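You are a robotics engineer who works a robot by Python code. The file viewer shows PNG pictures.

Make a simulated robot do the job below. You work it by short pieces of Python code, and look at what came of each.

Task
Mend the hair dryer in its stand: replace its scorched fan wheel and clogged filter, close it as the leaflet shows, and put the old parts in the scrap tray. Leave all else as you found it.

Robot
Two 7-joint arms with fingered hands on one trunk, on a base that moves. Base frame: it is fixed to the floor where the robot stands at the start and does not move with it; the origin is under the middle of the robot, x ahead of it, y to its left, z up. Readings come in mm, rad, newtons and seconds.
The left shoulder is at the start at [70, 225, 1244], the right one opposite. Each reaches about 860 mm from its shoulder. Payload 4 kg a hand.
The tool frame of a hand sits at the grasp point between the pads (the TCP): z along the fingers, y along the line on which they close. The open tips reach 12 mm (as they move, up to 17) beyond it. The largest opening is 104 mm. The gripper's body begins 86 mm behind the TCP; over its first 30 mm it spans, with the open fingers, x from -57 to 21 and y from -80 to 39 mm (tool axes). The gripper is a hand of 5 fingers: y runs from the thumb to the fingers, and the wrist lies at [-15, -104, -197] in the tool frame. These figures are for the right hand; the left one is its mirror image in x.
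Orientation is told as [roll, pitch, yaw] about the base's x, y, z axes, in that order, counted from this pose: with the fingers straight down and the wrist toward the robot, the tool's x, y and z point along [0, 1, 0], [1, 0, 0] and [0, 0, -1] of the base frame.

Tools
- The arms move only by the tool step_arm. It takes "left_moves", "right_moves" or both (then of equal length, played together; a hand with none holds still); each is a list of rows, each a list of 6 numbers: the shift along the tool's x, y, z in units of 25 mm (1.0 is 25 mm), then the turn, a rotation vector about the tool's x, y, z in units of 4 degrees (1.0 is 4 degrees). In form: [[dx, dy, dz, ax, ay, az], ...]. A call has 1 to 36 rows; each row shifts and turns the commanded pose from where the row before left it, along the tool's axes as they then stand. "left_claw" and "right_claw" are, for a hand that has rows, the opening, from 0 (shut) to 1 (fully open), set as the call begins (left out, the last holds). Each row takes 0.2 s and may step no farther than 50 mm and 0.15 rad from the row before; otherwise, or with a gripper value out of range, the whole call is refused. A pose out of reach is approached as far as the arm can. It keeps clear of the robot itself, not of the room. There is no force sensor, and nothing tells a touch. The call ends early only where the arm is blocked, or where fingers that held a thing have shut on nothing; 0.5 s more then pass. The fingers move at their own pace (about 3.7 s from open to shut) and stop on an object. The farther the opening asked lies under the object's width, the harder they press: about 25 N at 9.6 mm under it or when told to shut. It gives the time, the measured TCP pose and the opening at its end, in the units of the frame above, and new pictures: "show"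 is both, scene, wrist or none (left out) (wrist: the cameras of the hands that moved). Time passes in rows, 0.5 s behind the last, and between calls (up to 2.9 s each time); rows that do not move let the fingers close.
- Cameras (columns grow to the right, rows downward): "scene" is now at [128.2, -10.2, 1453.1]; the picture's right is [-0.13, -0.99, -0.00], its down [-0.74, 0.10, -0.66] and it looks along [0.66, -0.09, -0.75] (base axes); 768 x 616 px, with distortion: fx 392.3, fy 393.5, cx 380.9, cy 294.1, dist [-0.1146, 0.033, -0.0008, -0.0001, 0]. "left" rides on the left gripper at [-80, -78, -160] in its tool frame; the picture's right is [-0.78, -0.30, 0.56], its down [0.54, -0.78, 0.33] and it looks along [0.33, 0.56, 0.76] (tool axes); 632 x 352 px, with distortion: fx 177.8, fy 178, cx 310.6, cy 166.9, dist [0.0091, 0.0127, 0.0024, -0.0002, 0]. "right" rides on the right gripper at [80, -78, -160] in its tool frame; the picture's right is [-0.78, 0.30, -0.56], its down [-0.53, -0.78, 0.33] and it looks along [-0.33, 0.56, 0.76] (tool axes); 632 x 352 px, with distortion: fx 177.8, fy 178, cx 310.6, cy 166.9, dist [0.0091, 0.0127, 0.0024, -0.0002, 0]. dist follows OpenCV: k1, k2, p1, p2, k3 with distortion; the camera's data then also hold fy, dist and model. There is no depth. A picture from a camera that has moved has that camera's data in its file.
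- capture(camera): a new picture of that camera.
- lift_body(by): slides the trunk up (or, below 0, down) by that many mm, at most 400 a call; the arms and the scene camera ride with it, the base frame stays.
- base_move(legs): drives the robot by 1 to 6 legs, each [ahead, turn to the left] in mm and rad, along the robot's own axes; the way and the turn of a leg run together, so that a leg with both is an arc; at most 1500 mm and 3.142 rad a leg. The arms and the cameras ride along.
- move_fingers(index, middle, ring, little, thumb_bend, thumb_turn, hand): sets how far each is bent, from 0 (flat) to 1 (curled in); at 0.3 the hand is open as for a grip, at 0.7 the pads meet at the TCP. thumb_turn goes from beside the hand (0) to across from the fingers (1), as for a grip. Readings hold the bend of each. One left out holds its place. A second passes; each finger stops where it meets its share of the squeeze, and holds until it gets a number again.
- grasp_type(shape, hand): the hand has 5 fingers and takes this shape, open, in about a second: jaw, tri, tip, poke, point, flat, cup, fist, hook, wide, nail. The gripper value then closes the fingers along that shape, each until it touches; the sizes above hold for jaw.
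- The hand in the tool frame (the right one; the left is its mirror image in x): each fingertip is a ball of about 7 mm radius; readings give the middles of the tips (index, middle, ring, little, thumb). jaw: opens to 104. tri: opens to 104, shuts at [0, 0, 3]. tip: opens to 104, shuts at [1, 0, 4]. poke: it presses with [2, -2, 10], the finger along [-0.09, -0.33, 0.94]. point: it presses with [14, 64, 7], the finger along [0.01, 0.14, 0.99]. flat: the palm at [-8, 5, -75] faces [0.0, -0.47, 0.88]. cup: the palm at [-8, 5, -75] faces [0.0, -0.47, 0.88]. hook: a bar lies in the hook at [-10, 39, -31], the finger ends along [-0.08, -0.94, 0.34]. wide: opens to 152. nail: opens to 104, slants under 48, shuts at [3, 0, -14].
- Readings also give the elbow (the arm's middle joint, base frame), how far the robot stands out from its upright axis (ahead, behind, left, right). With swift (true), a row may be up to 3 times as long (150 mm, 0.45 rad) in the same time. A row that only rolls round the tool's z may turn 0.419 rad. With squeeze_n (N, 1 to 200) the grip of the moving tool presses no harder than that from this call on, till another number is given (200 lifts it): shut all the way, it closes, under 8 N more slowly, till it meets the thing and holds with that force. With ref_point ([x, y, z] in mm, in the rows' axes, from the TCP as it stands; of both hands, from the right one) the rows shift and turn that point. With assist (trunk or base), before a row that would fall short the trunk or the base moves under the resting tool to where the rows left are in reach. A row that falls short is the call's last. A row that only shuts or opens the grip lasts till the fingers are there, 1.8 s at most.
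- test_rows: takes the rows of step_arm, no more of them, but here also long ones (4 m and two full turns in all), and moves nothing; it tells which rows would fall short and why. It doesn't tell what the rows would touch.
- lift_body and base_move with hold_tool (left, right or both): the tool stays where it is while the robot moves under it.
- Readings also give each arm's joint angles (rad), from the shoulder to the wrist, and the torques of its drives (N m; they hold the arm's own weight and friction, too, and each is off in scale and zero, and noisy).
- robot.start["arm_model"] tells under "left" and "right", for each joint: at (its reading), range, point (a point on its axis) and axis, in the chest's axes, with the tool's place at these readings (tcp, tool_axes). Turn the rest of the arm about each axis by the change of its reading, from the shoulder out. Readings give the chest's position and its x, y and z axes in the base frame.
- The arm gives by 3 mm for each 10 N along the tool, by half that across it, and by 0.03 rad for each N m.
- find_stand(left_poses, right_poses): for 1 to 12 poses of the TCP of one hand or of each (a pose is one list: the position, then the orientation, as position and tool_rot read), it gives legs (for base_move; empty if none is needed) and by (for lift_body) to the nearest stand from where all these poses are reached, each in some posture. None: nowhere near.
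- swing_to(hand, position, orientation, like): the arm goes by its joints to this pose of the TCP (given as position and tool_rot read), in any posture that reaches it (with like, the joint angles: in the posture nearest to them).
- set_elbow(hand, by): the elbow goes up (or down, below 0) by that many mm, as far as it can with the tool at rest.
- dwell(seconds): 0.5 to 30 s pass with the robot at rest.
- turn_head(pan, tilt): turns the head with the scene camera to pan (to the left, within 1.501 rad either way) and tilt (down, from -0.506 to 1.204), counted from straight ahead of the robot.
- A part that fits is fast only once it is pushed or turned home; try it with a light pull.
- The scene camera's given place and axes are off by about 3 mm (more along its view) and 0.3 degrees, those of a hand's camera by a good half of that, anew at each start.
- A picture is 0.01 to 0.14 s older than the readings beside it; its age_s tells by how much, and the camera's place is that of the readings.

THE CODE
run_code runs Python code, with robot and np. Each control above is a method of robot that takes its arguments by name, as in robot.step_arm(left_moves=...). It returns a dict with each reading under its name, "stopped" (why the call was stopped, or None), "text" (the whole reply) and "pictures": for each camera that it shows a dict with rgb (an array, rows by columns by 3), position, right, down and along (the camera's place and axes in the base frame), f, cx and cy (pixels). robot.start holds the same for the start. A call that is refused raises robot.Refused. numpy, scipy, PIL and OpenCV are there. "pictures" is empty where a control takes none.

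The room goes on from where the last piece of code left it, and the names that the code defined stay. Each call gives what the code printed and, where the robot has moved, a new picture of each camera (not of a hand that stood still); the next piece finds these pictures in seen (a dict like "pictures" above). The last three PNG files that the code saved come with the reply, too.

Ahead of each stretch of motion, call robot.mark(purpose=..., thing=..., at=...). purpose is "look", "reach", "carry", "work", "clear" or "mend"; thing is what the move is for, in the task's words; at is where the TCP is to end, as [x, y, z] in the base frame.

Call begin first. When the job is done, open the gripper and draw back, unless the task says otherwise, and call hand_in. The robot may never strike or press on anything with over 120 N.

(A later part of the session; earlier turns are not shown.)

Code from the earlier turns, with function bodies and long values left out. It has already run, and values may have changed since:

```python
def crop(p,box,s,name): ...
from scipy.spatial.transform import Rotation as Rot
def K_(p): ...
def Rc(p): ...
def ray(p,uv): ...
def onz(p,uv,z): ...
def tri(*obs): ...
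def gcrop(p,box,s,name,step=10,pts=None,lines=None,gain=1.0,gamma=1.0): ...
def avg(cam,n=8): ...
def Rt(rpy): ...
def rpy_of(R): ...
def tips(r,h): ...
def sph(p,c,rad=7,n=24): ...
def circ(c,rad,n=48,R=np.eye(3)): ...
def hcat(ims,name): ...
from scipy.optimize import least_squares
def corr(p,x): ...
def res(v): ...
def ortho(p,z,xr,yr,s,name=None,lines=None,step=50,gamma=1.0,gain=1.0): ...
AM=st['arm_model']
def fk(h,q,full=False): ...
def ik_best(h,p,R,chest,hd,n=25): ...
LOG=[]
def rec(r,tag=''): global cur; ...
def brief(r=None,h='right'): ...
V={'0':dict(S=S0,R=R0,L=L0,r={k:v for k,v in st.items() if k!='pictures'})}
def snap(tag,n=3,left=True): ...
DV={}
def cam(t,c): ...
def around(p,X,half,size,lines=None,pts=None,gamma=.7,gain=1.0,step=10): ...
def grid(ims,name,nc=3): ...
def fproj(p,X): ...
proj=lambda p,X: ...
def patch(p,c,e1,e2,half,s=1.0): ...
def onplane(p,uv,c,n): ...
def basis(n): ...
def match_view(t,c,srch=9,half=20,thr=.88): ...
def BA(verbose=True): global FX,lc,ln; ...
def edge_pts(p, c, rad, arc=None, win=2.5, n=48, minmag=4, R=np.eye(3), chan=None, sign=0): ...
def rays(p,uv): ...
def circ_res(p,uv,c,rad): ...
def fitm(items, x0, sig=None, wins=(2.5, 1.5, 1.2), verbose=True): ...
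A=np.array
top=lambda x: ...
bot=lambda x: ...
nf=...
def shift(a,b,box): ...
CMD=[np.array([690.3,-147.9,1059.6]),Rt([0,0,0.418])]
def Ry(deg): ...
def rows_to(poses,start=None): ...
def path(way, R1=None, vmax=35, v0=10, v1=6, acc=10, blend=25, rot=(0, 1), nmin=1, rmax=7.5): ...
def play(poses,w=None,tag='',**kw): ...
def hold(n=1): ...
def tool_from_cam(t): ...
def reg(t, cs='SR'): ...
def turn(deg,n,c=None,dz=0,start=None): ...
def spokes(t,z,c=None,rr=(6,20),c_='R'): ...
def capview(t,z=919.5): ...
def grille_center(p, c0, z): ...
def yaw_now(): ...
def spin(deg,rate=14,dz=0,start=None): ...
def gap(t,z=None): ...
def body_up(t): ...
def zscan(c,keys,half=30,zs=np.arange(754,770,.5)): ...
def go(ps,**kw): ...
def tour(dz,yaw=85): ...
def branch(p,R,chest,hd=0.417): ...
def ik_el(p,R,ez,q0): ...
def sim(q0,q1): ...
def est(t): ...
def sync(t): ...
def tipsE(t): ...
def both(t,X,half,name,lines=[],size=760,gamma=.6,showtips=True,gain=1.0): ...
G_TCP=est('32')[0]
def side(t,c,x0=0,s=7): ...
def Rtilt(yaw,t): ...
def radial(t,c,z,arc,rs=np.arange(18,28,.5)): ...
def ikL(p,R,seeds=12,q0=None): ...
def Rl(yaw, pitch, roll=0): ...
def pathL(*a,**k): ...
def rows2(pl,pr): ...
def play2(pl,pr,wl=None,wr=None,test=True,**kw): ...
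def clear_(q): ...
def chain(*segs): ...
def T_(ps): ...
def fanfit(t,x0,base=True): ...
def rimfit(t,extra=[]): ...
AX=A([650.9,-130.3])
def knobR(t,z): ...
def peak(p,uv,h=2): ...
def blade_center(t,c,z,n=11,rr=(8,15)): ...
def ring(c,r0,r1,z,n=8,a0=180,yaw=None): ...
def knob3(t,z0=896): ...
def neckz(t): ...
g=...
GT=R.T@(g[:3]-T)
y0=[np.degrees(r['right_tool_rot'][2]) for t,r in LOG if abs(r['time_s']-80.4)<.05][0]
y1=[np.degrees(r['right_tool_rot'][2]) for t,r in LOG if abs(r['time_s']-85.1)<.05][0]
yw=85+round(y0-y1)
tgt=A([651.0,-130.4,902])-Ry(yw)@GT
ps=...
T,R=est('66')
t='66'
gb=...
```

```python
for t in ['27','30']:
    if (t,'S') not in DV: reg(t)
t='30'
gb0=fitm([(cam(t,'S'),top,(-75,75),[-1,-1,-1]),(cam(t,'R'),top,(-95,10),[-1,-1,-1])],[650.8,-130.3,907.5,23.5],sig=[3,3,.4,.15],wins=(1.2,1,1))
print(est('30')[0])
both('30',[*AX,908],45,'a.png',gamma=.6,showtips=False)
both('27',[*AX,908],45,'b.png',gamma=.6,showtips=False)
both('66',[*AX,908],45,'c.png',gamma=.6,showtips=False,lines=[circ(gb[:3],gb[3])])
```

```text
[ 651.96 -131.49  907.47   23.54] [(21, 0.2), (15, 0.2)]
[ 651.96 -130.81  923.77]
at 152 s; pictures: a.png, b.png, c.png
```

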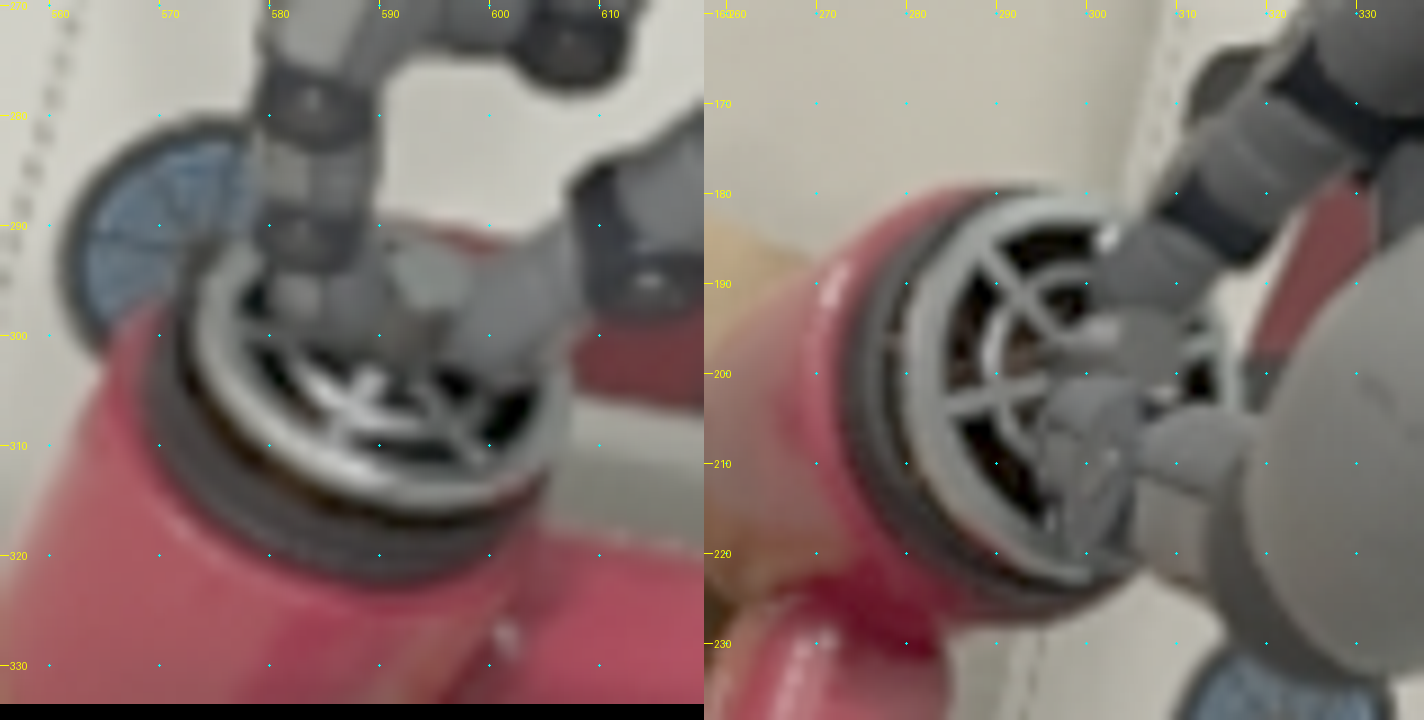

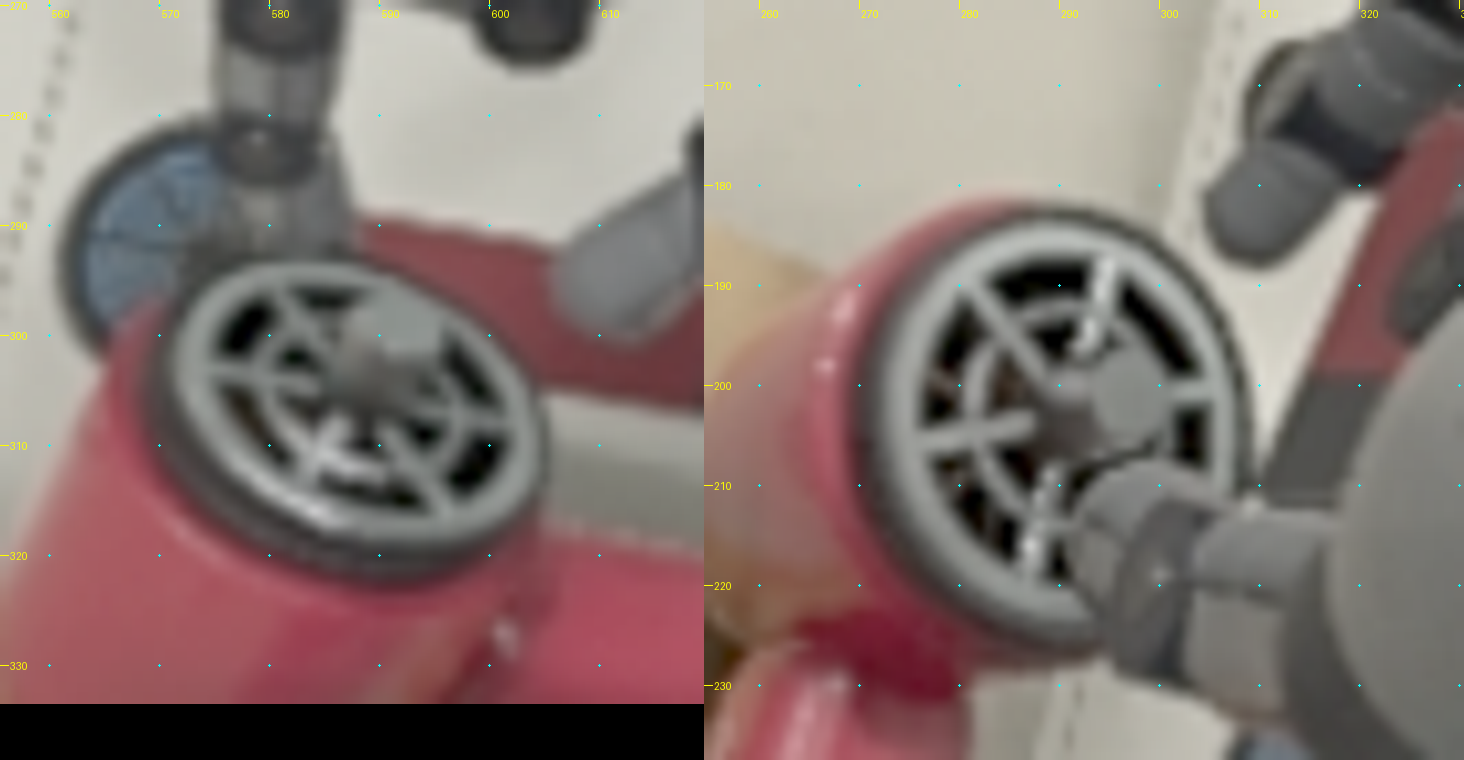

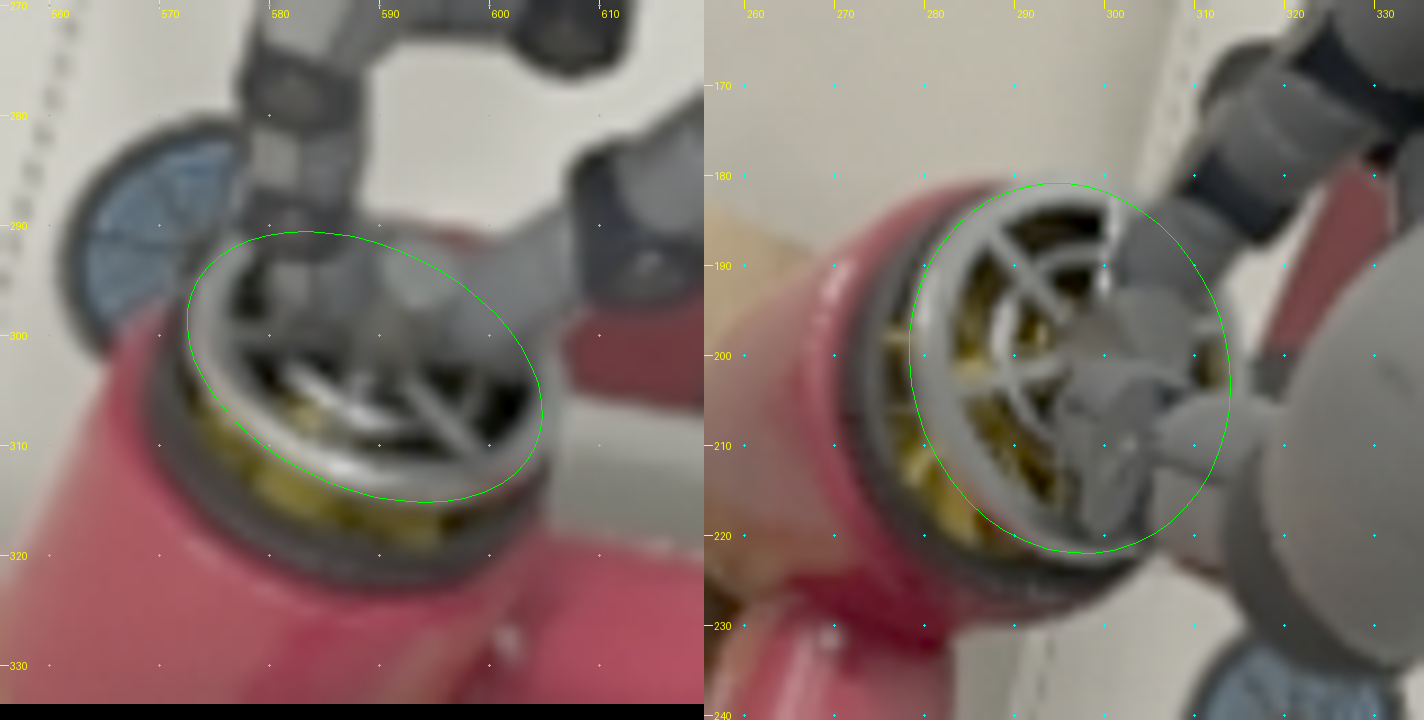

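```python
go(path([[652.1,-129.8,922],[652.1,-129.8,915.3]],v0=3,vmax=3,v1=1.5,acc=2,blend=2))
t='67';snap(t,3,False);reg(t);T,R=est(t);print(T,T+R@GT)
def gfit(t,z=902.5):
    return fitm([(cam(t,'S'),top,(-75,75),[-1,-1,-1]),(cam(t,'R'),top,(-120,10),[-1,-1,-1])],[*AX,z,23.5],sig=[1,1,3,.1],wins=(1.5,1,1))
for k in ['27','29',t]:
    if (k,'S') not in DV: reg(k)
    a=gfit(k,901);b=neckz(k);print(k,a[:3]-b)
both(t,[*AX,908],45,'a.png',gamma=.6,showtips=False)
both('29',[*AX,908],45,'b.png',gamma=.6,showtips=False)
```

```text
t 153.5 stopped None pos [651.7, -129.8, 917.2] rot [0.0, -0.006, 1.487] w 6.2 tip
 tips [[1.3, 9.3, 3.6], [-8.0, -2.1, -59.3], [-25.0, -3.3, -66.1], [-36.8, -5.8, -68.9], [0.1, -13.4, 2.8]] bend [0.68, 1.0, 1.0, 1.0, 0.67, 1.0]
 q [0.321, 1.269, -0.11, 1.868, -1.36, 1.368, 2.423] tau [5.39, 11.13, 5.66, 1.31, 0.29, -0.35, -0.03] elbow [428.5, -423.3, 1029.2] chest [96.9, 20.2, 1118.4]
 rows 4 cmd [ 652.1 -129.8  915.3] meas-cmd [-0.4  0.   1.9] [ 0.34 -0.03  0.2 ]
67 S 29 [ 0.21  0.03  0.3  -0.01 -0.   -0.02] 3.6
67 R 15 [-0.51  0.25  1.41 -0.07 -0.08  0.02] 10.3
[ 652.12 -129.56  917.33] [ 651.33 -130.9   903.35]
[ 651.75 -130.94  900.29   23.49] [(21, 0.18), (18, 0.17)]
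[ 651.04 -130.34  893.69] [(19, 0.1), (10, 0.62)]
27 [ 0.71 -0.6   6.6 ]
[ 652.07 -131.02  899.96   23.49] [(21, 0.11), (18, 0.18)]
[ 651.06 -130.29  893.84] [(19, 0.11), (10, 0.55)]
29 [ 1.01 -0.73  6.12]
[ 650.61 -129.59  902.33   23.51] [(21, 0.17), (16, 0.21)]
[ 651.13 -130.47  892.45] [(19, 0.2), (14, 0.23)]
67 [-0.52  0.88  9.88]
at 153 s; pictures: scene, right, a.png, b.png
```

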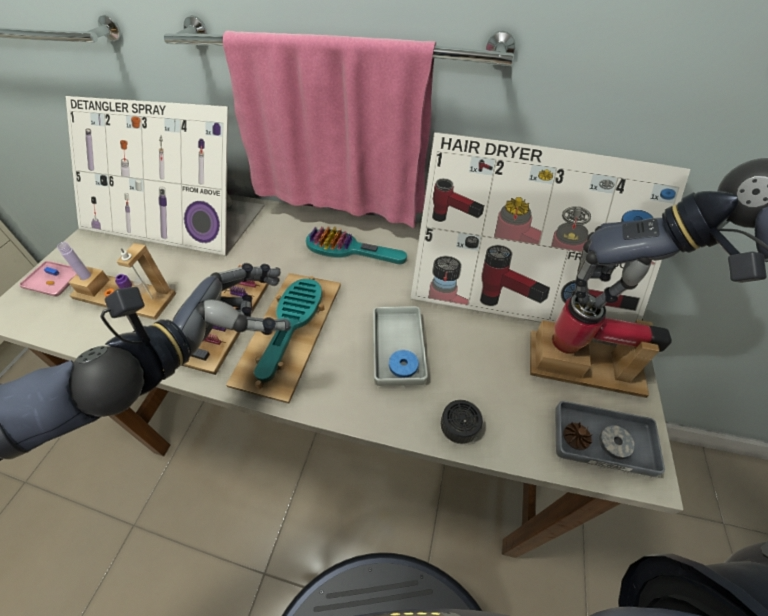

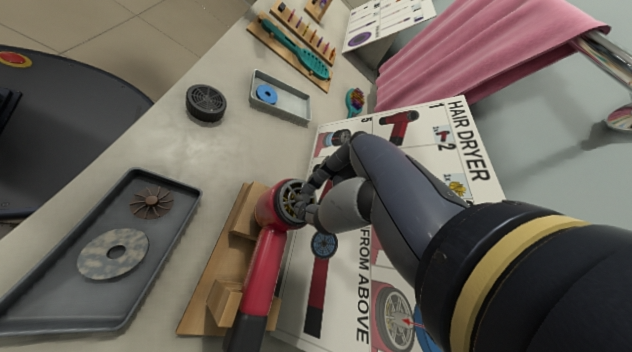

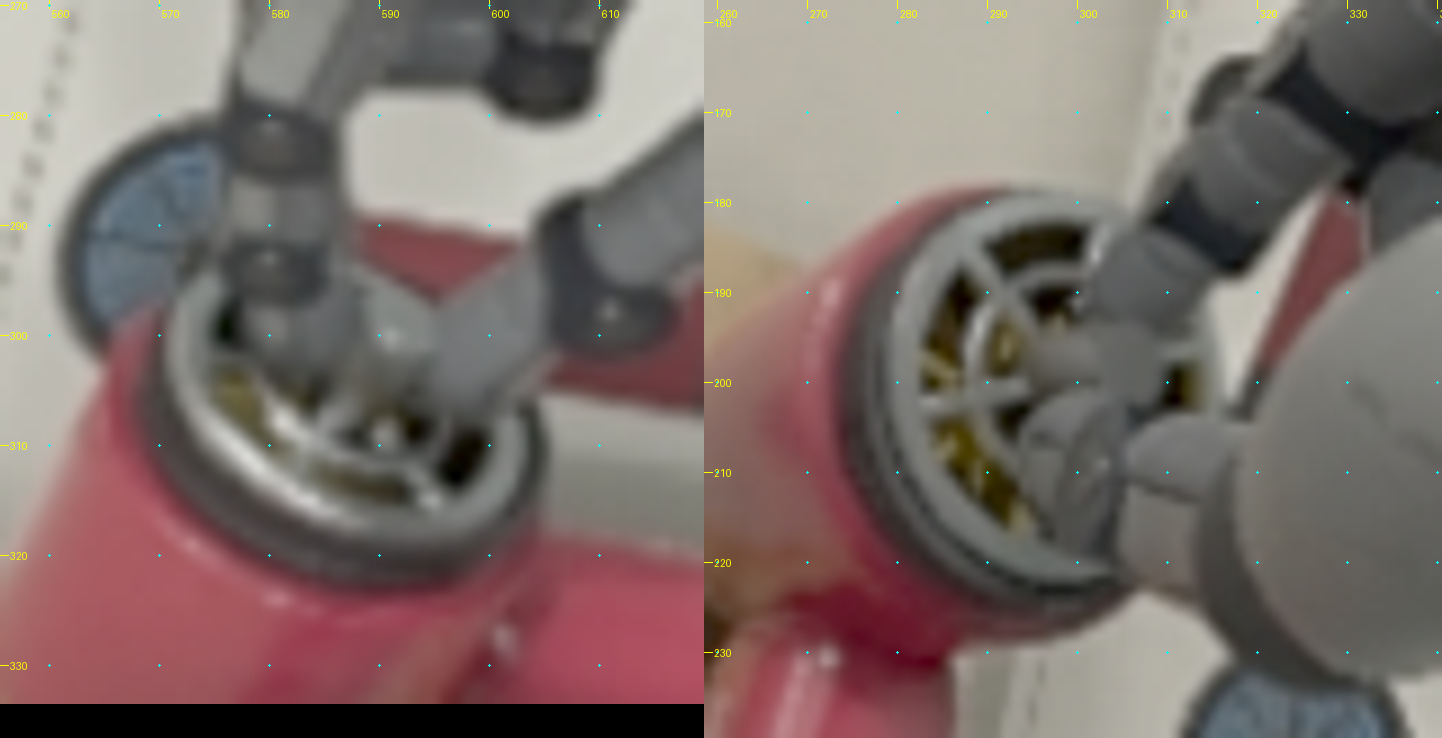

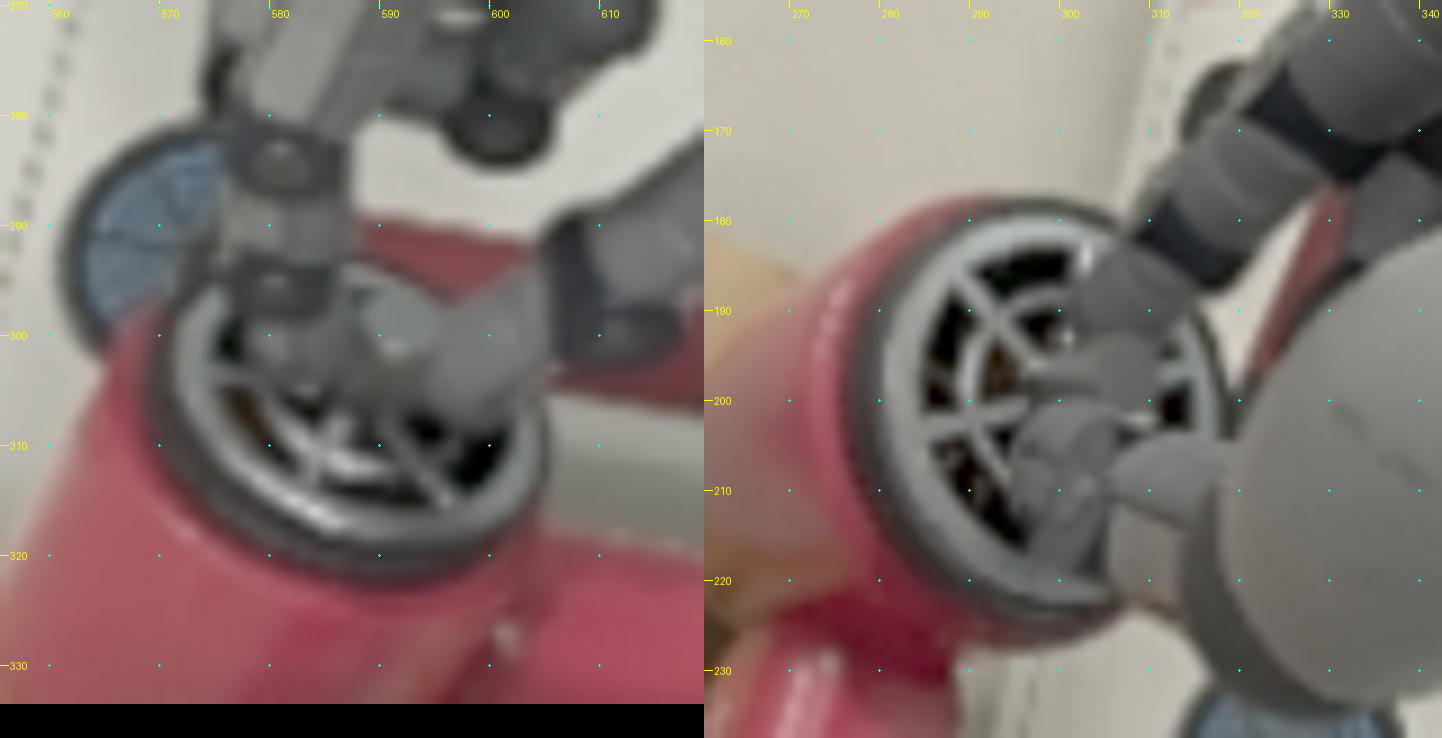

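```python
R=CMD[1]
go([(A([652.3,-130.6,915.3]),R),(A([652.5,-131.5,915.0]),R),(A([652.5,-131.5,914.2]),R)])
t='68';snap(t,3,False);reg(t);T,R=est(t);print(T,T+R@GT)
a=gfit(t,901);b=neckz(t);print(a[:3]-b)
both(t,[*AX,908],45,'a.png',gamma=.6,showtips=False)
```

```text
t 154.3 stopped None pos [651.4, -130.4, 915.5] rot [0.002, -0.004, 1.489] w 6.1 tip
 tips [[1.4, 9.6, 4.4], [-8.0, -2.1, -59.3], [-25.0, -3.3, -66.1], [-36.8, -5.8, -68.9], [0.2, -12.0, 3.0]] bend [0.67, 1.0, 1.0, 1.0, 0.67, 1.0]
 q [0.309, 1.272, -0.106, 1.868, -1.356, 1.365, 2.416] tau [6.31, 12.14, 6.18, 1.62, 0.24, -0.49, 0.0] elbow [422.3, -424.1, 1032.3] chest [97.0, 20.4, 1118.3]
 rows 3 cmd [ 652.5 -131.5  914.2] meas-cmd [-1.1  1.1  1.3] [0.24 0.09 0.31]
68 S 28 [ 0.22  0.    0.23 -0.01  0.   -0.02] 2.6
68 R 14 [ 0.34  0.19  0.59 -0.03  0.01  0.05] 3.0
[ 651.91 -130.67  915.02] [ 651.11 -132.03  901.04]
[ 650.74 -131.09  899.78   23.5 ] [(21, 0.09), (18, 0.26)]
[ 651.13 -130.69  892.49] [(19, 0.13), (14, 0.19)]
[-0.39 -0.4   7.29]
at 154 s; pictures: scene, a.png
```

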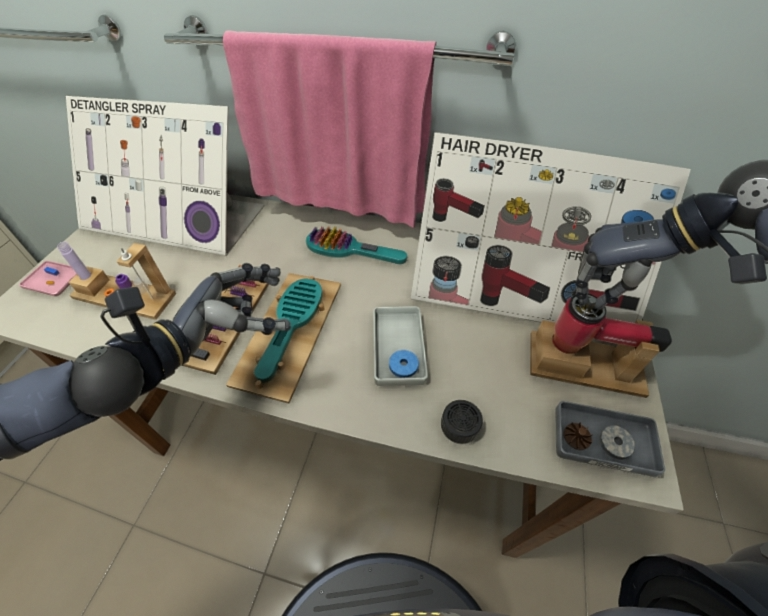

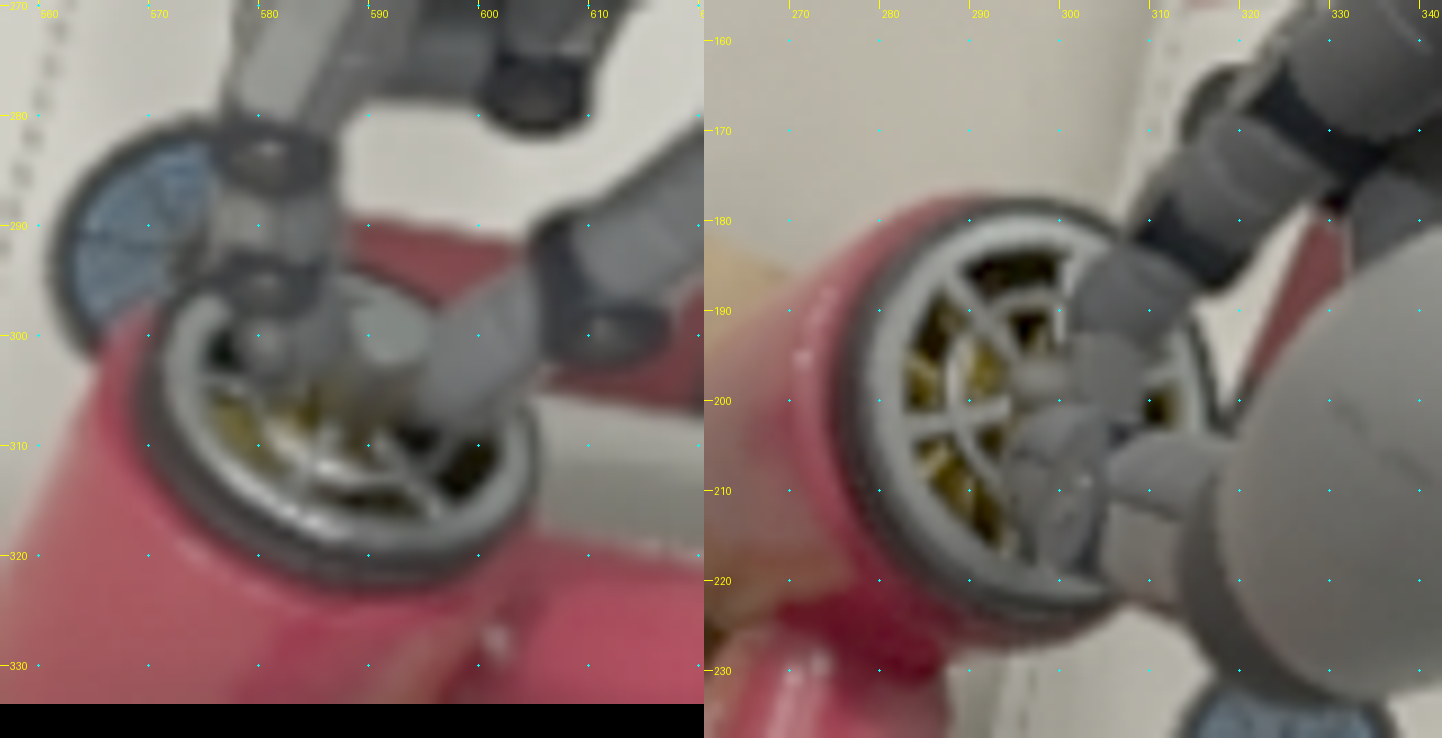

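```python
robot.mark(purpose='work',thing='guard',at=[652.3,-131,914.5])
R=CMD[1]
go([(A([652.4,-131.2,912.8]),R),(A([652.3,-131.0,911.8]),R)])
t='69';snap(t,3,False);reg(t);T,R=est(t);print(T,T+R@GT)
a=gfit(t,901);b=neckz(t);print(a[:3]-b)
both(t,[*AX,908],45,'a.png',gamma=.6,showtips=False)
print(nf)
both(t,[564,122,770],70,'b.png',gamma=.8,showtips=False,lines=[circ(nf[:3],nf[3])])
ortho(cam(t,'S'),780,(500,700),(60,220),5,'c.png',lines=[circ(nf[:3],nf[3])],step=20)
for tt,r in LOG:
    if 58<r['time_s']<76: print(r['time_s'],r['right_shape'],r['right_position'],np.degrees(r['right_tool_rot']).round(0),r['right_width'],r['right_fingertips'][0],r['right_fingertips'][1],r['right_fingertips'][4],r.get('cmd',[None])[0])
```

```text
t 154.9 stopped None pos [651.1, -129.7, 914.1] rot [0.0, -0.004, 1.489] w 6.2 tip
 tips [[1.4, 9.6, 4.4], [-8.0, -2.1, -59.3], [-25.0, -3.3, -66.1], [-36.8, -5.8, -68.9], [0.2, -12.0, 3.0]] bend [0.67, 1.0, 1.0, 1.0, 0.67, 1.0]
 q [0.305, 1.272, -0.106, 1.868, -1.358, 1.361, 2.416] tau [5.0, 10.88, 5.04, 1.56, 0.05, -0.27, -0.06] elbow [422.3, -424.1, 1032.3] chest [96.5, 20.6, 1116.0]
 rows 2 cmd [ 652.3 -131.   911.8] meas-cmd [-1.2  1.3  2.3] [ 0.23 -0.02  0.31]
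69 S 28 [ 0.21 -0.01  0.2  -0.01 -0.   -0.02] 2.7
69 R 14 [-0.32  0.28  0.09 -0.    0.01  0.1 ] 3.2
[ 651.87 -130.33  914.34] [ 651.1  -131.7   900.36]
[ 650.84 -130.78  899.95   23.49] [(21, 0.26), (18, 0.25)]
[ 651.22 -130.54  892.65] [(19, 0.3), (14, 0.24)]
[-0.38 -0.24  7.3 ]
[564.36 122.71 774.17  24.26 763.89]
59.4 tri [487.5, 14.7, 797.2] [ 0. -0. 90.] 50.7 [8.8, 32.1, 4.4] [-8.8, 31.1, 4.7] [1.7, -35.6, 2.7] None
60.5 tri [487.4, 15.3, 776.4] [ 0. -0. 90.] 50.8 [8.8, 32.1, 4.4] [-8.8, 31.1, 4.7] [0.9, -35.6, 2.6] [488.3  14.7 775.7]
64.4 tri [651.4, -129.6, 932.8] [ 0.  0. 85.] 69.9 [9.0, 41.2, 3.6] [-8.8, 41.0, 4.1] [0.5, -42.2, 3.3] [ 651.2 -130.2  934. ]
65.3 tri [651.5, -129.4, 911.8] [ 0. -0. 85.] 69.9 [9.0, 41.2, 3.6] [-8.8, 41.0, 4.1] [0.5, -42.2, 3.3] [ 652.  -130.6  913. ]
67.8 tri [650.9, -130.7, 912.8] [ 0. -0. 85.] 41.0 [9.3, 27.1, 4.5] [-9.1, 26.8, 3.7] [-0.1, -30.5, 3.0] [ 652.  -130.6  913. ]
69.2 tri [651.1, -131.5, 940.2] [ 0. -0. 85.] 40.8 [9.3, 27.1, 4.5] [-9.1, 26.8, 3.7] [-0.1, -30.5, 3.0] [ 652.  -130.6  941. ]
71.9 tri [515.9, -217.9, 776.6] [ 0. -0. 85.] 41.2 [8.6, 25.6, 4.3] [-9.1, 26.8, 3.7] [0.2, -30.1, 3.1] [ 518.  -219.   775.5]
74.2 tri [517.7, -215.3, 848.0] [ 0. -0. 85.] 55.6 [9.1, 35.3, 4.0] [-8.9, 36.0, 4.1] [0.8, -34.9, 3.0] [ 520. -215.  850.]
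75.1 tip [517.8, -215.6, 848.0] [ 0. -0. 85.] 102.5 [1.7, 56.9, 2.7] [-8.9, -3.9, -44.7] [-0.1, -58.9, 1.5] None
at 155 s; pictures: scene, a.png, b.png, c.png
```

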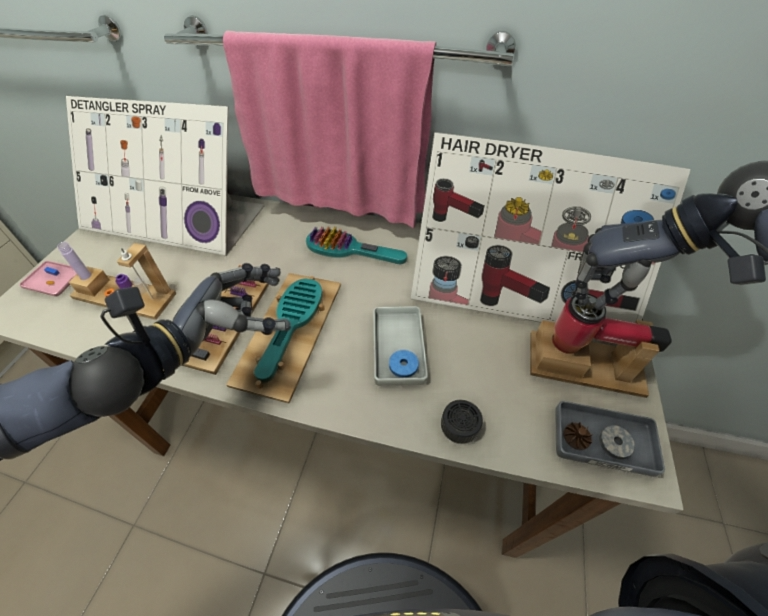

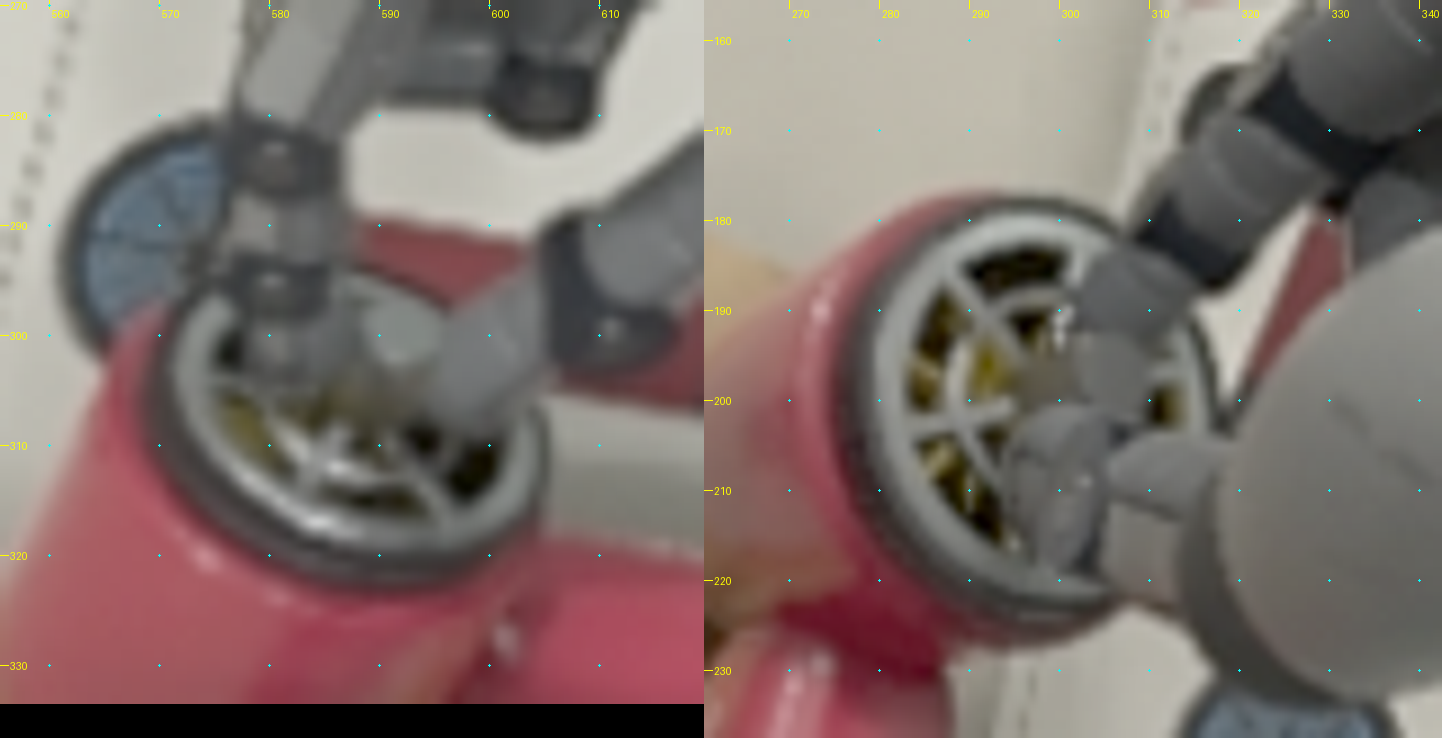

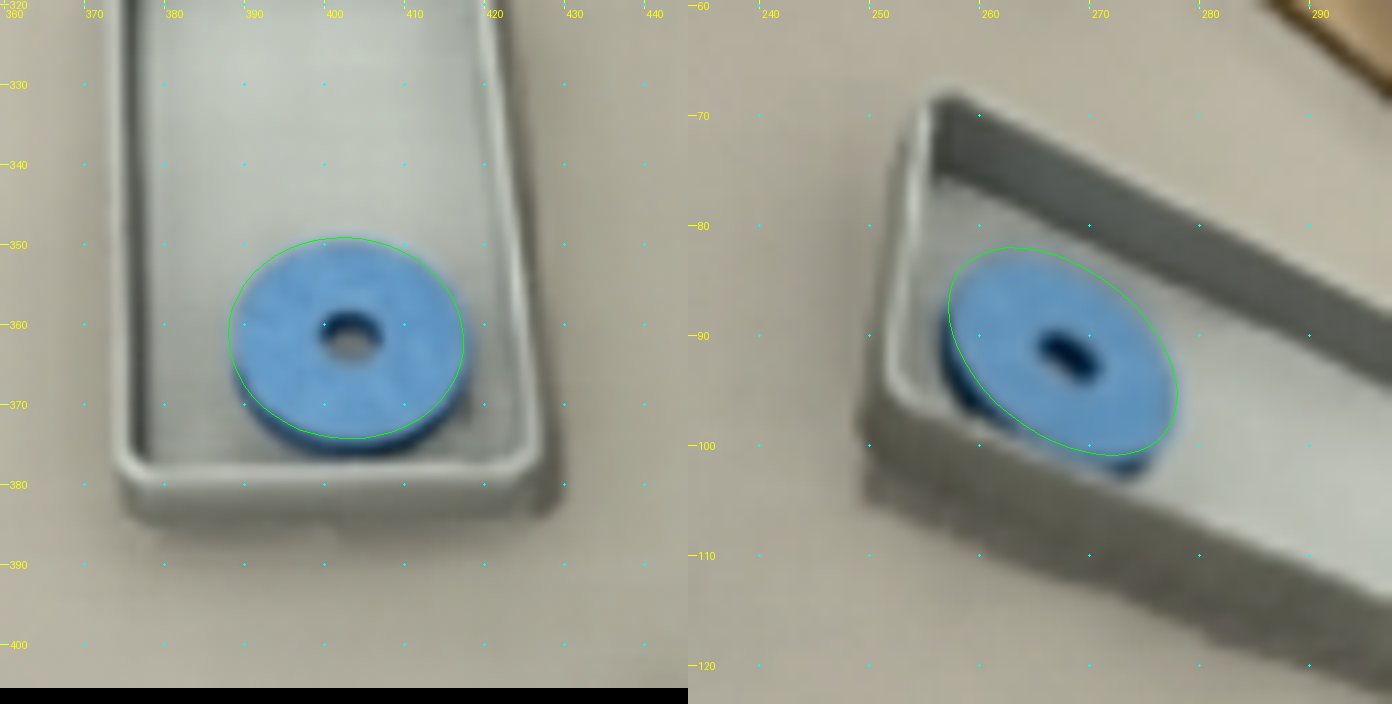

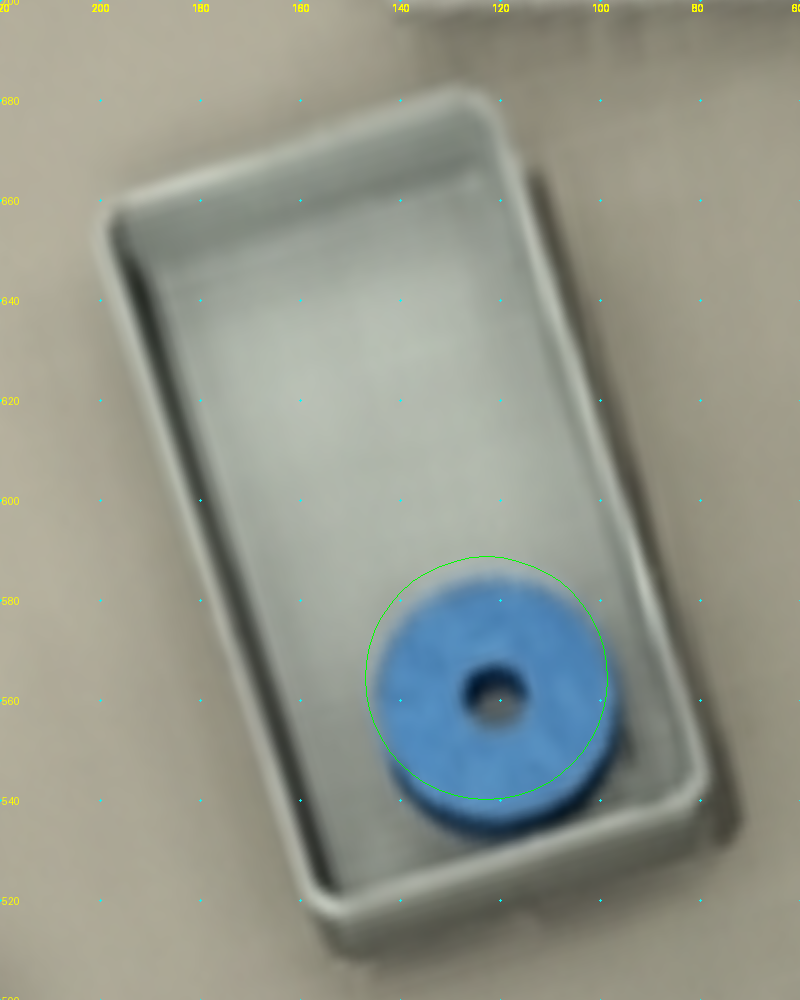

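```python
robot.mark(purpose='clear',thing='guard',at=[648,-120,950])
R=CMD[1];sv=list(CMD)
ps=[(A([652.1,-131.2,914.0]),R),(A([652.0,-131.2,915.5]),R)]
CMD[:]=list(ps[-1]);ps+=path([[652,-131.2,942],[648,-120,950]],v0=4,vmax=14,v1=6,acc=5,blend=10);CMD[:]=sv
go(ps,w=26)
robot.mark(purpose='reach',thing='new filter',at=[564,122,776])
rec(robot.grasp_type(shape='tri',hand='right'));brief()
t='70';snap(t,3,True);reg(t);a=gfit(t,901);b=neckz(t);print(a[:3]-b)
both(t,[*AX,908],45,'a.png',gamma=.6,showtips=False)
for yw in (60,63,66,70):
    ps=path([[600,20,955],[565,123,900],[565,123,800],[565,123,776]],Ry(yw),v0=10,vmax=35,acc=8,blend=[50,50,5])
    print(yw,len(ps),robot.test_rows(right_moves=rows_to(ps))['text'][:400])
```

```text
t 156.5 stopped None pos [646.8, -119.2, 949.9] rot [0.002, -0.002, 1.489] w 24.8 tip
 tips [[1.0, 20.7, 3.9], [-9.6, -2.8, -49.2], [-24.9, -7.3, -56.0], [-35.4, -7.5, -62.7], [-0.3, -21.3, 2.8]] bend [0.59, 0.94, 0.95, 0.97, 0.61, 1.0]
 q [0.454, 1.264, -0.152, 1.89, -1.346, 1.438, 2.503] tau [7.54, 11.51, 7.17, 1.43, 0.47, -0.74, 0.06] elbow [439.0, -420.1, 1038.3] chest [97.3, 20.1, 1117.0]
 rows 6 cmd [ 648. -120.  950.] meas-cmd [-1.2  0.8 -0.1] [0.12 0.1  0.31]
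t 157.4 stopped None pos [646.7, -119.3, 949.9] rot [0.002, -0.004, 1.489] w 96.0 tri
 tips [[8.6, 57.6, 3.5], [-9.3, 54.3, 4.0], [-24.9, -7.3, -56.0], [-36.8, -7.6, -61.9], [-0.2, -58.3, 2.1]] bend [0.31, 0.34, 0.95, 0.96, 0.34, 0.98]
 q [0.454, 1.265, -0.152, 1.89, -1.346, 1.436, 2.501] tau [7.91, 11.37, 6.75, 1.25, 0.45, -0.67, -0.01] elbow [439.0, -420.1, 1038.3] chest [97.2, 20.1, 1117.0]
70 S 26 [ 0.07  0.01  0.14 -0.    0.01 -0.02] 3.1
70 R 8 [-0.07 -0.1   0.39  0.02 -0.02  0.01] 0.7
[ 650.65 -131.02  900.3    23.5 ] [(21, 0.2), (18, 0.25)]
[ 651.   -130.67  892.65] [(19, 0.16), (14, 0.14)]
[-0.35 -0.35  7.65]
60 14 every row is in reach
right fingertips at the last pose, as now bent (base frame): [[585.0, 178.0, 774.0], [601.0, 171.0, 773.0], [582.0, 105.0, 833.0], [592.0, 99.0, 839.0], [534.0, 72.0, 775.0]]
63 14 every row is in reach
right fingertips at the last pose, as now bent (base frame): [[582.0, 179.0, 774.0], [599.0, 172.0, 773.0], [583.0, 106.0, 833.0], [593.0, 100.0, 839.0], [537.0, 70.0, 775.0]]
66 14 every row is in reach
right fingertips at the last pose, as now bent (base frame): [[579.0, 180.0, 774.0], [596.0, 174.0, 773.0], [584.0, 107.0, 833.0], [595.0, 102.0, 839.0], [540.0, 69.0, 775.0]]
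70 14 every row is in reach
right fingertips at the last pose, as now bent (base frame): [[575.0, 181.0, 774.0], [593.0, 176.0, 773.0], [585.0, 109.0, 833.0], [596.0, 104.0, 839.0], [544.0, 68.0, 775.0]]
at 158 s; pictures: scene, right, a.png
```

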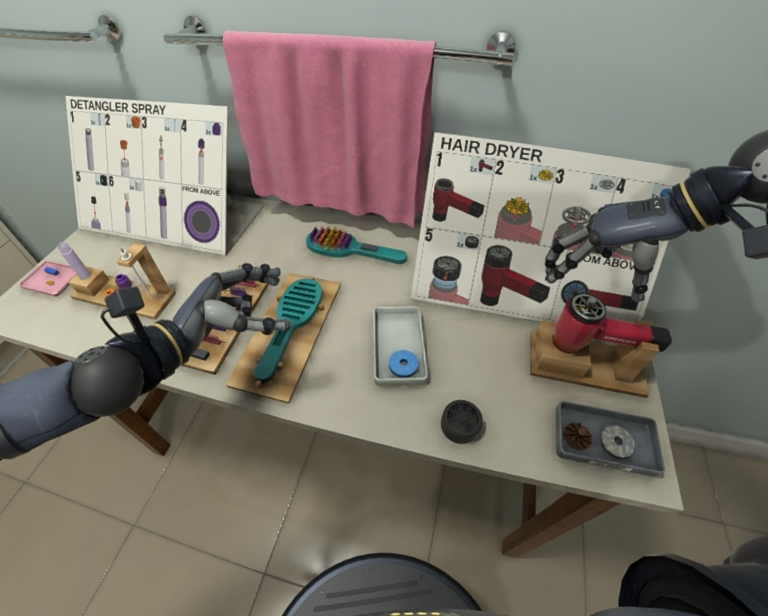

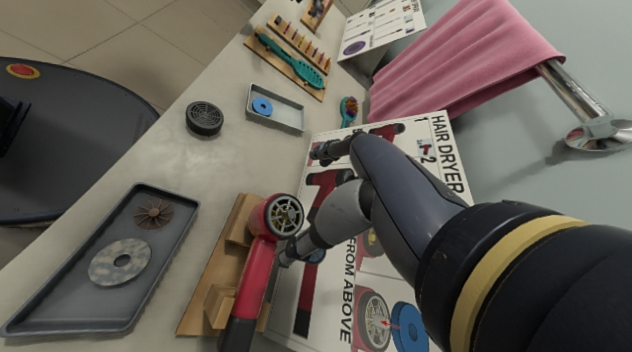

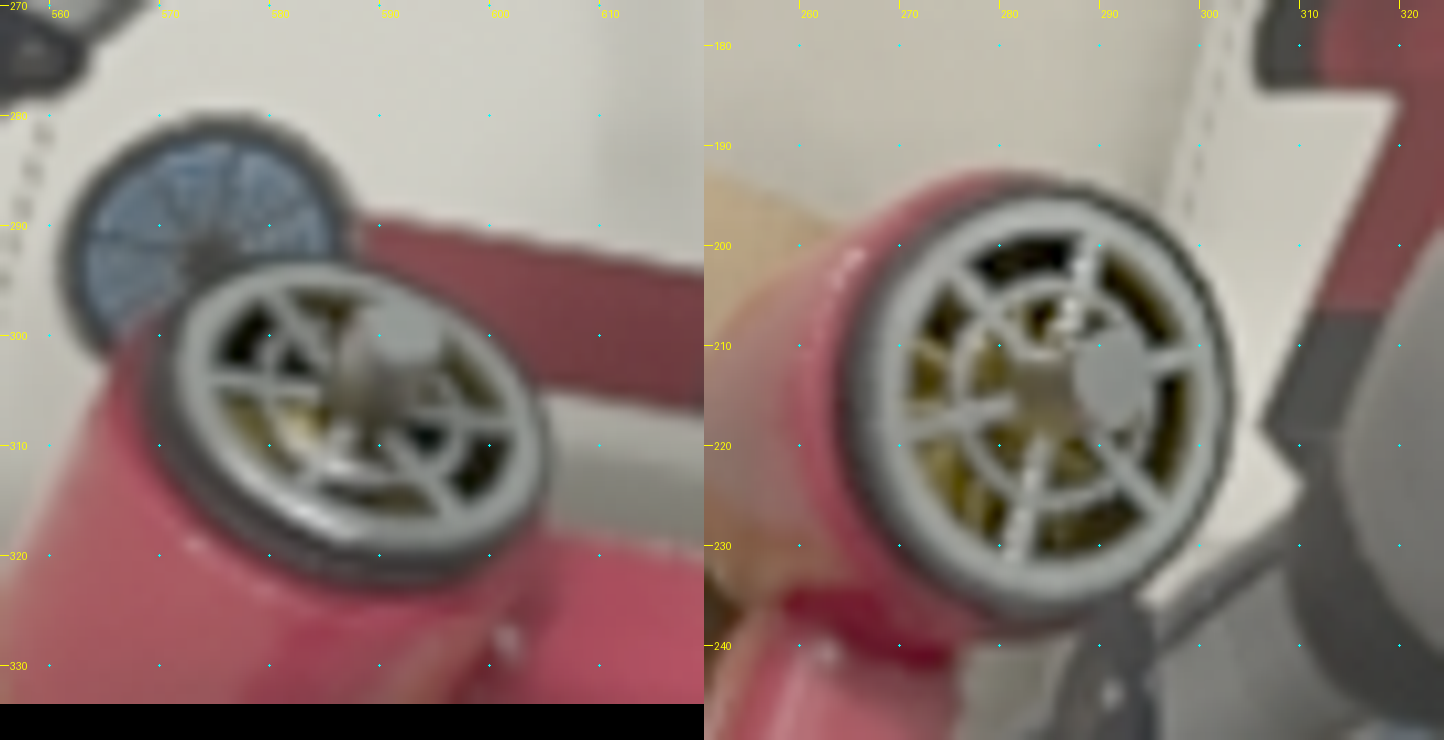

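```python
ps=path([[600,20,955],[565,123,900],[565,123,800],[565,123,776]],Ry(62),v0=10,vmax=35,acc=8,blend=[50,50,5])
CH=A(cur['chest position']);RZ=A(cur['chest axes']).T
for ez in (880,950,1020):
    q=A(cur['right_joint angles']);o=[]
    for p,R in ps:
        q,e=ik_el(p,R,ez,q);o.append(clear_(q)[1])
    print(ez,o,q.round(2),(RZ@fk('right',q,True)[2][3]+CH).round(0))
for tt,r in LOG:
    if 124<r['time_s']<131: print(r['time_s'],r['right_elbow'],r['right_joint angles'],np.degrees(r['right_tool_rot']).round(0))
```

```text
880 [35, 36, 43, 68, 77, 79, 81, 93, 106, 114, 114, 115, 115, 117] [ 0.23  0.22 -0.33  2.07 -2.69  1.56  3.  ] [ 363. -179.  806.]
950 [35, 36, 43, 68, 92, 77, 81, 93, 106, 114, 114, 115, 115, 117] [ 0.23  0.22 -0.33  2.07 -2.69  1.56  3.  ] [ 363. -179.  807.]
1020 [35, 36, 43, 68, 95, 77, 80, 93, 106, 114, 114, 114, 115, 117] [ 0.23  0.22 -0.33  2.07 -2.69  1.56  3.  ] [ 364. -179.  807.]
125.4 [504.7, -219.9, 916.5] [0.745, 0.546, -0.744, 1.679, -2.005, 1.281, 2.754] [ 0. -0. 88.]
127.1 [499.5, -221.2, 908.7] [0.717, 0.545, -0.75, 1.658, -2.018, 1.244, 2.728] [ 0. -0. 88.]
128.6 [499.5, -221.2, 908.7] [0.717, 0.545, -0.75, 1.658, -2.019, 1.246, 2.73] [ 0. -0. 88.]
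129.9 [509.4, -221.2, 922.2] [0.759, 0.55, -0.735, 1.691, -1.998, 1.3, 2.768] [ 0. -0. 88.]
at 158 s; pictures: none, as the robot has not moved
```

```python
rg=A(AM['right']['range']);print(rg.T)
def fam(p,R,q0,ezs):
    pc=RZ.T@(A(p)-CH);Rcx=RZ.T@R;q=A(q0,float);out=[]
    for ez in ezs:
        def f(q):
            a,b,pts=fk('right',q,True);return np.r_[a-pc,200*Rot.from_matrix(b@Rcx.T).as_rotvec(),.5*(pts[3][2]+CH[2]-ez)]
        s=least_squares(f,q);q=s.x;out.append((ez,round(s.cost,2),q.round(2),(RZ@fk('right',q,True)[2][3]+CH).round(0),clear_(q)[1:]))
    return out
for yw in (62,70,80,90):
    print(yw)
    for o in fam([565,123,776],Ry(yw),[.7,.55,-.75,1.66,-2,1.24,2.7],[800,840,880,920,980,1050,1120,1200]): print('  ',*o)
```

```text
[[-1.15 -0.4  -2.57  0.03 -2.86 -2.01 -3.  ]
 [ 2.97  2.57  2.57  2.51  2.86  2.01  3.  ]]
62
   800 0.0 [ 0.2   0.13 -0.27  2.07 -2.75  1.6   2.92] [ 346. -157.  800.] (123, 88, 751)
   840 0.0 [ 0.35  0.45 -0.54  2.07 -2.57  1.42  3.24] [ 416. -233.  840.] (98, 88, 763)
   880 0.0 [ 0.49  0.62 -0.75  2.07 -2.49  1.3   3.43] [ 457. -264.  880.] (81, 88, 763)
   920 0.0 [ 0.65  0.73 -0.96  2.07 -2.44  1.19  3.57] [ 488. -279.  920.] (73, 88, 763)
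   980 0.0 [ 0.94  0.82 -1.31  2.07 -2.4   1.03  3.77] [ 524. -287.  980.] (72, 88, 763)
   1050 0.0 [ 1.3   0.83 -1.74  2.07 -2.41  0.86  4.  ] [ 553. -276. 1050.] (85, 88, 763)
   1120 0.0 [ 1.62  0.75 -2.13  2.07 -2.47  0.69  4.29] [ 570. -247. 1120.] (104, 88, 763)
   1200 0.0 [ 1.91  0.52 -2.52  2.07 -2.73  0.51  4.81] [ 571. -185. 1200.] (125, 88, 763)
70
   800 0.0 [ 0.22  0.09 -0.21  2.04 -2.67  1.64  2.74] [ 345. -145.  800.] (114, 90, 751)
   840 0.0 [ 0.35  0.45 -0.51  2.04 -2.46  1.42  3.07] [ 417. -231.  840.] (89, 90, 763)
   880 0.0 [ 0.49  0.62 -0.72  2.04 -2.37  1.28  3.24] [ 457. -264.  880.] (73, 90, 763)
   920 0.0 [ 0.65  0.73 -0.93  2.04 -2.32  1.15  3.37] [ 487. -281.  920.] (65, 90, 763)
   980 0.0 [ 0.93  0.83 -1.28  2.04 -2.28  0.97  3.55] [ 522. -290.  980.] (66, 90, 763)
   1050 0.0 [ 1.29  0.85 -1.72  2.04 -2.28  0.78  3.77] [ 551. -281. 1050.] (80, 90, 763)
   1120 0.0 [ 1.62  0.76 -2.13  2.04 -2.35  0.59  4.05] [ 569. -253. 1120.] (98, 90, 763)
   1200 0.0 [ 1.92  0.54 -2.53  2.04 -2.7   0.38  4.65] [ 571. -191. 1200.] (116, 90, 763)
80
   800 0.13 [ 0.24 -0.02 -0.09  1.99 -2.65  1.75  2.47] [ 336. -110.  801.] (106, 93, 752)
   840 0.0 [ 0.28 -0.49  0.26  1.99 -3.08  1.89  1.97] [281.  21. 840.] (111, 93, 763)
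   880 0.0 [ 0.37 -0.69  0.46  1.99 -3.28  1.88  1.74] [271.  73. 880.] (111, 93, 763)
   920 0.0 [ 0.49 -0.83  0.67  1.99 -3.44  1.84  1.56] [269. 108. 920.] (111, 93, 763)
   980 0.0 [ 0.76 -0.98  1.04  1.99 -3.63  1.75  1.33] [277. 143. 980.] (111, 93, 763)
   1050 0.0 [ 1.2  -1.04  1.59  1.99 -3.81  1.61  1.12] [ 298.  163. 1050.] (111, 93, 763)
   1120 0.0 [ 1.64 -0.97  2.14  1.99 -3.95  1.44  0.93] [ 330.  164. 1120.] (111, 93, 763)
   1200 0.0 [ 1.97 -0.73  2.62  1.99 -4.1   1.17  0.71] [ 384.  134. 1200.] (111, 93, 763)
90
   800 3.6 [ 0.28 -0.02 -0.07  1.93 -2.56  1.82  2.32] [ 349. -105.  805.] (96, 98, 757)
   840 0.0 [ 0.39  0.4  -0.43  1.93 -2.23  1.5   2.66] [ 423. -214.  840.] (68, 98, 763)
   880 0.0 [ 0.51  0.59 -0.65  1.93 -2.11  1.31  2.79] [ 462. -253.  880.] (52, 98, 763)
   920 0.0 [ 0.66  0.71 -0.87  1.93 -2.02  1.15  2.88] [ 491. -274.  920.] (46, 98, 763)
   980 0.0 [ 0.93  0.82 -1.23  1.93 -1.92  0.94  2.99] [ 524. -287.  980.] (50, 98, 763)
   1050 0.0 [ 1.29  0.85 -1.68  1.93 -1.83  0.69  3.09] [ 551. -281. 1050.] (68, 98, 763)
   1120 0.0 [ 1.62  0.77 -2.11  1.93 -1.76  0.44  3.2 ] [ 568. -255. 1120.] (85, 98, 763)
   1200 0.0 [ 1.92  0.55 -2.54  1.93 -1.79  0.11  3.45] [ 570. -194. 1200.] (101, 98, 763)
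at 158 s; pictures: none, as the robot has not moved
```

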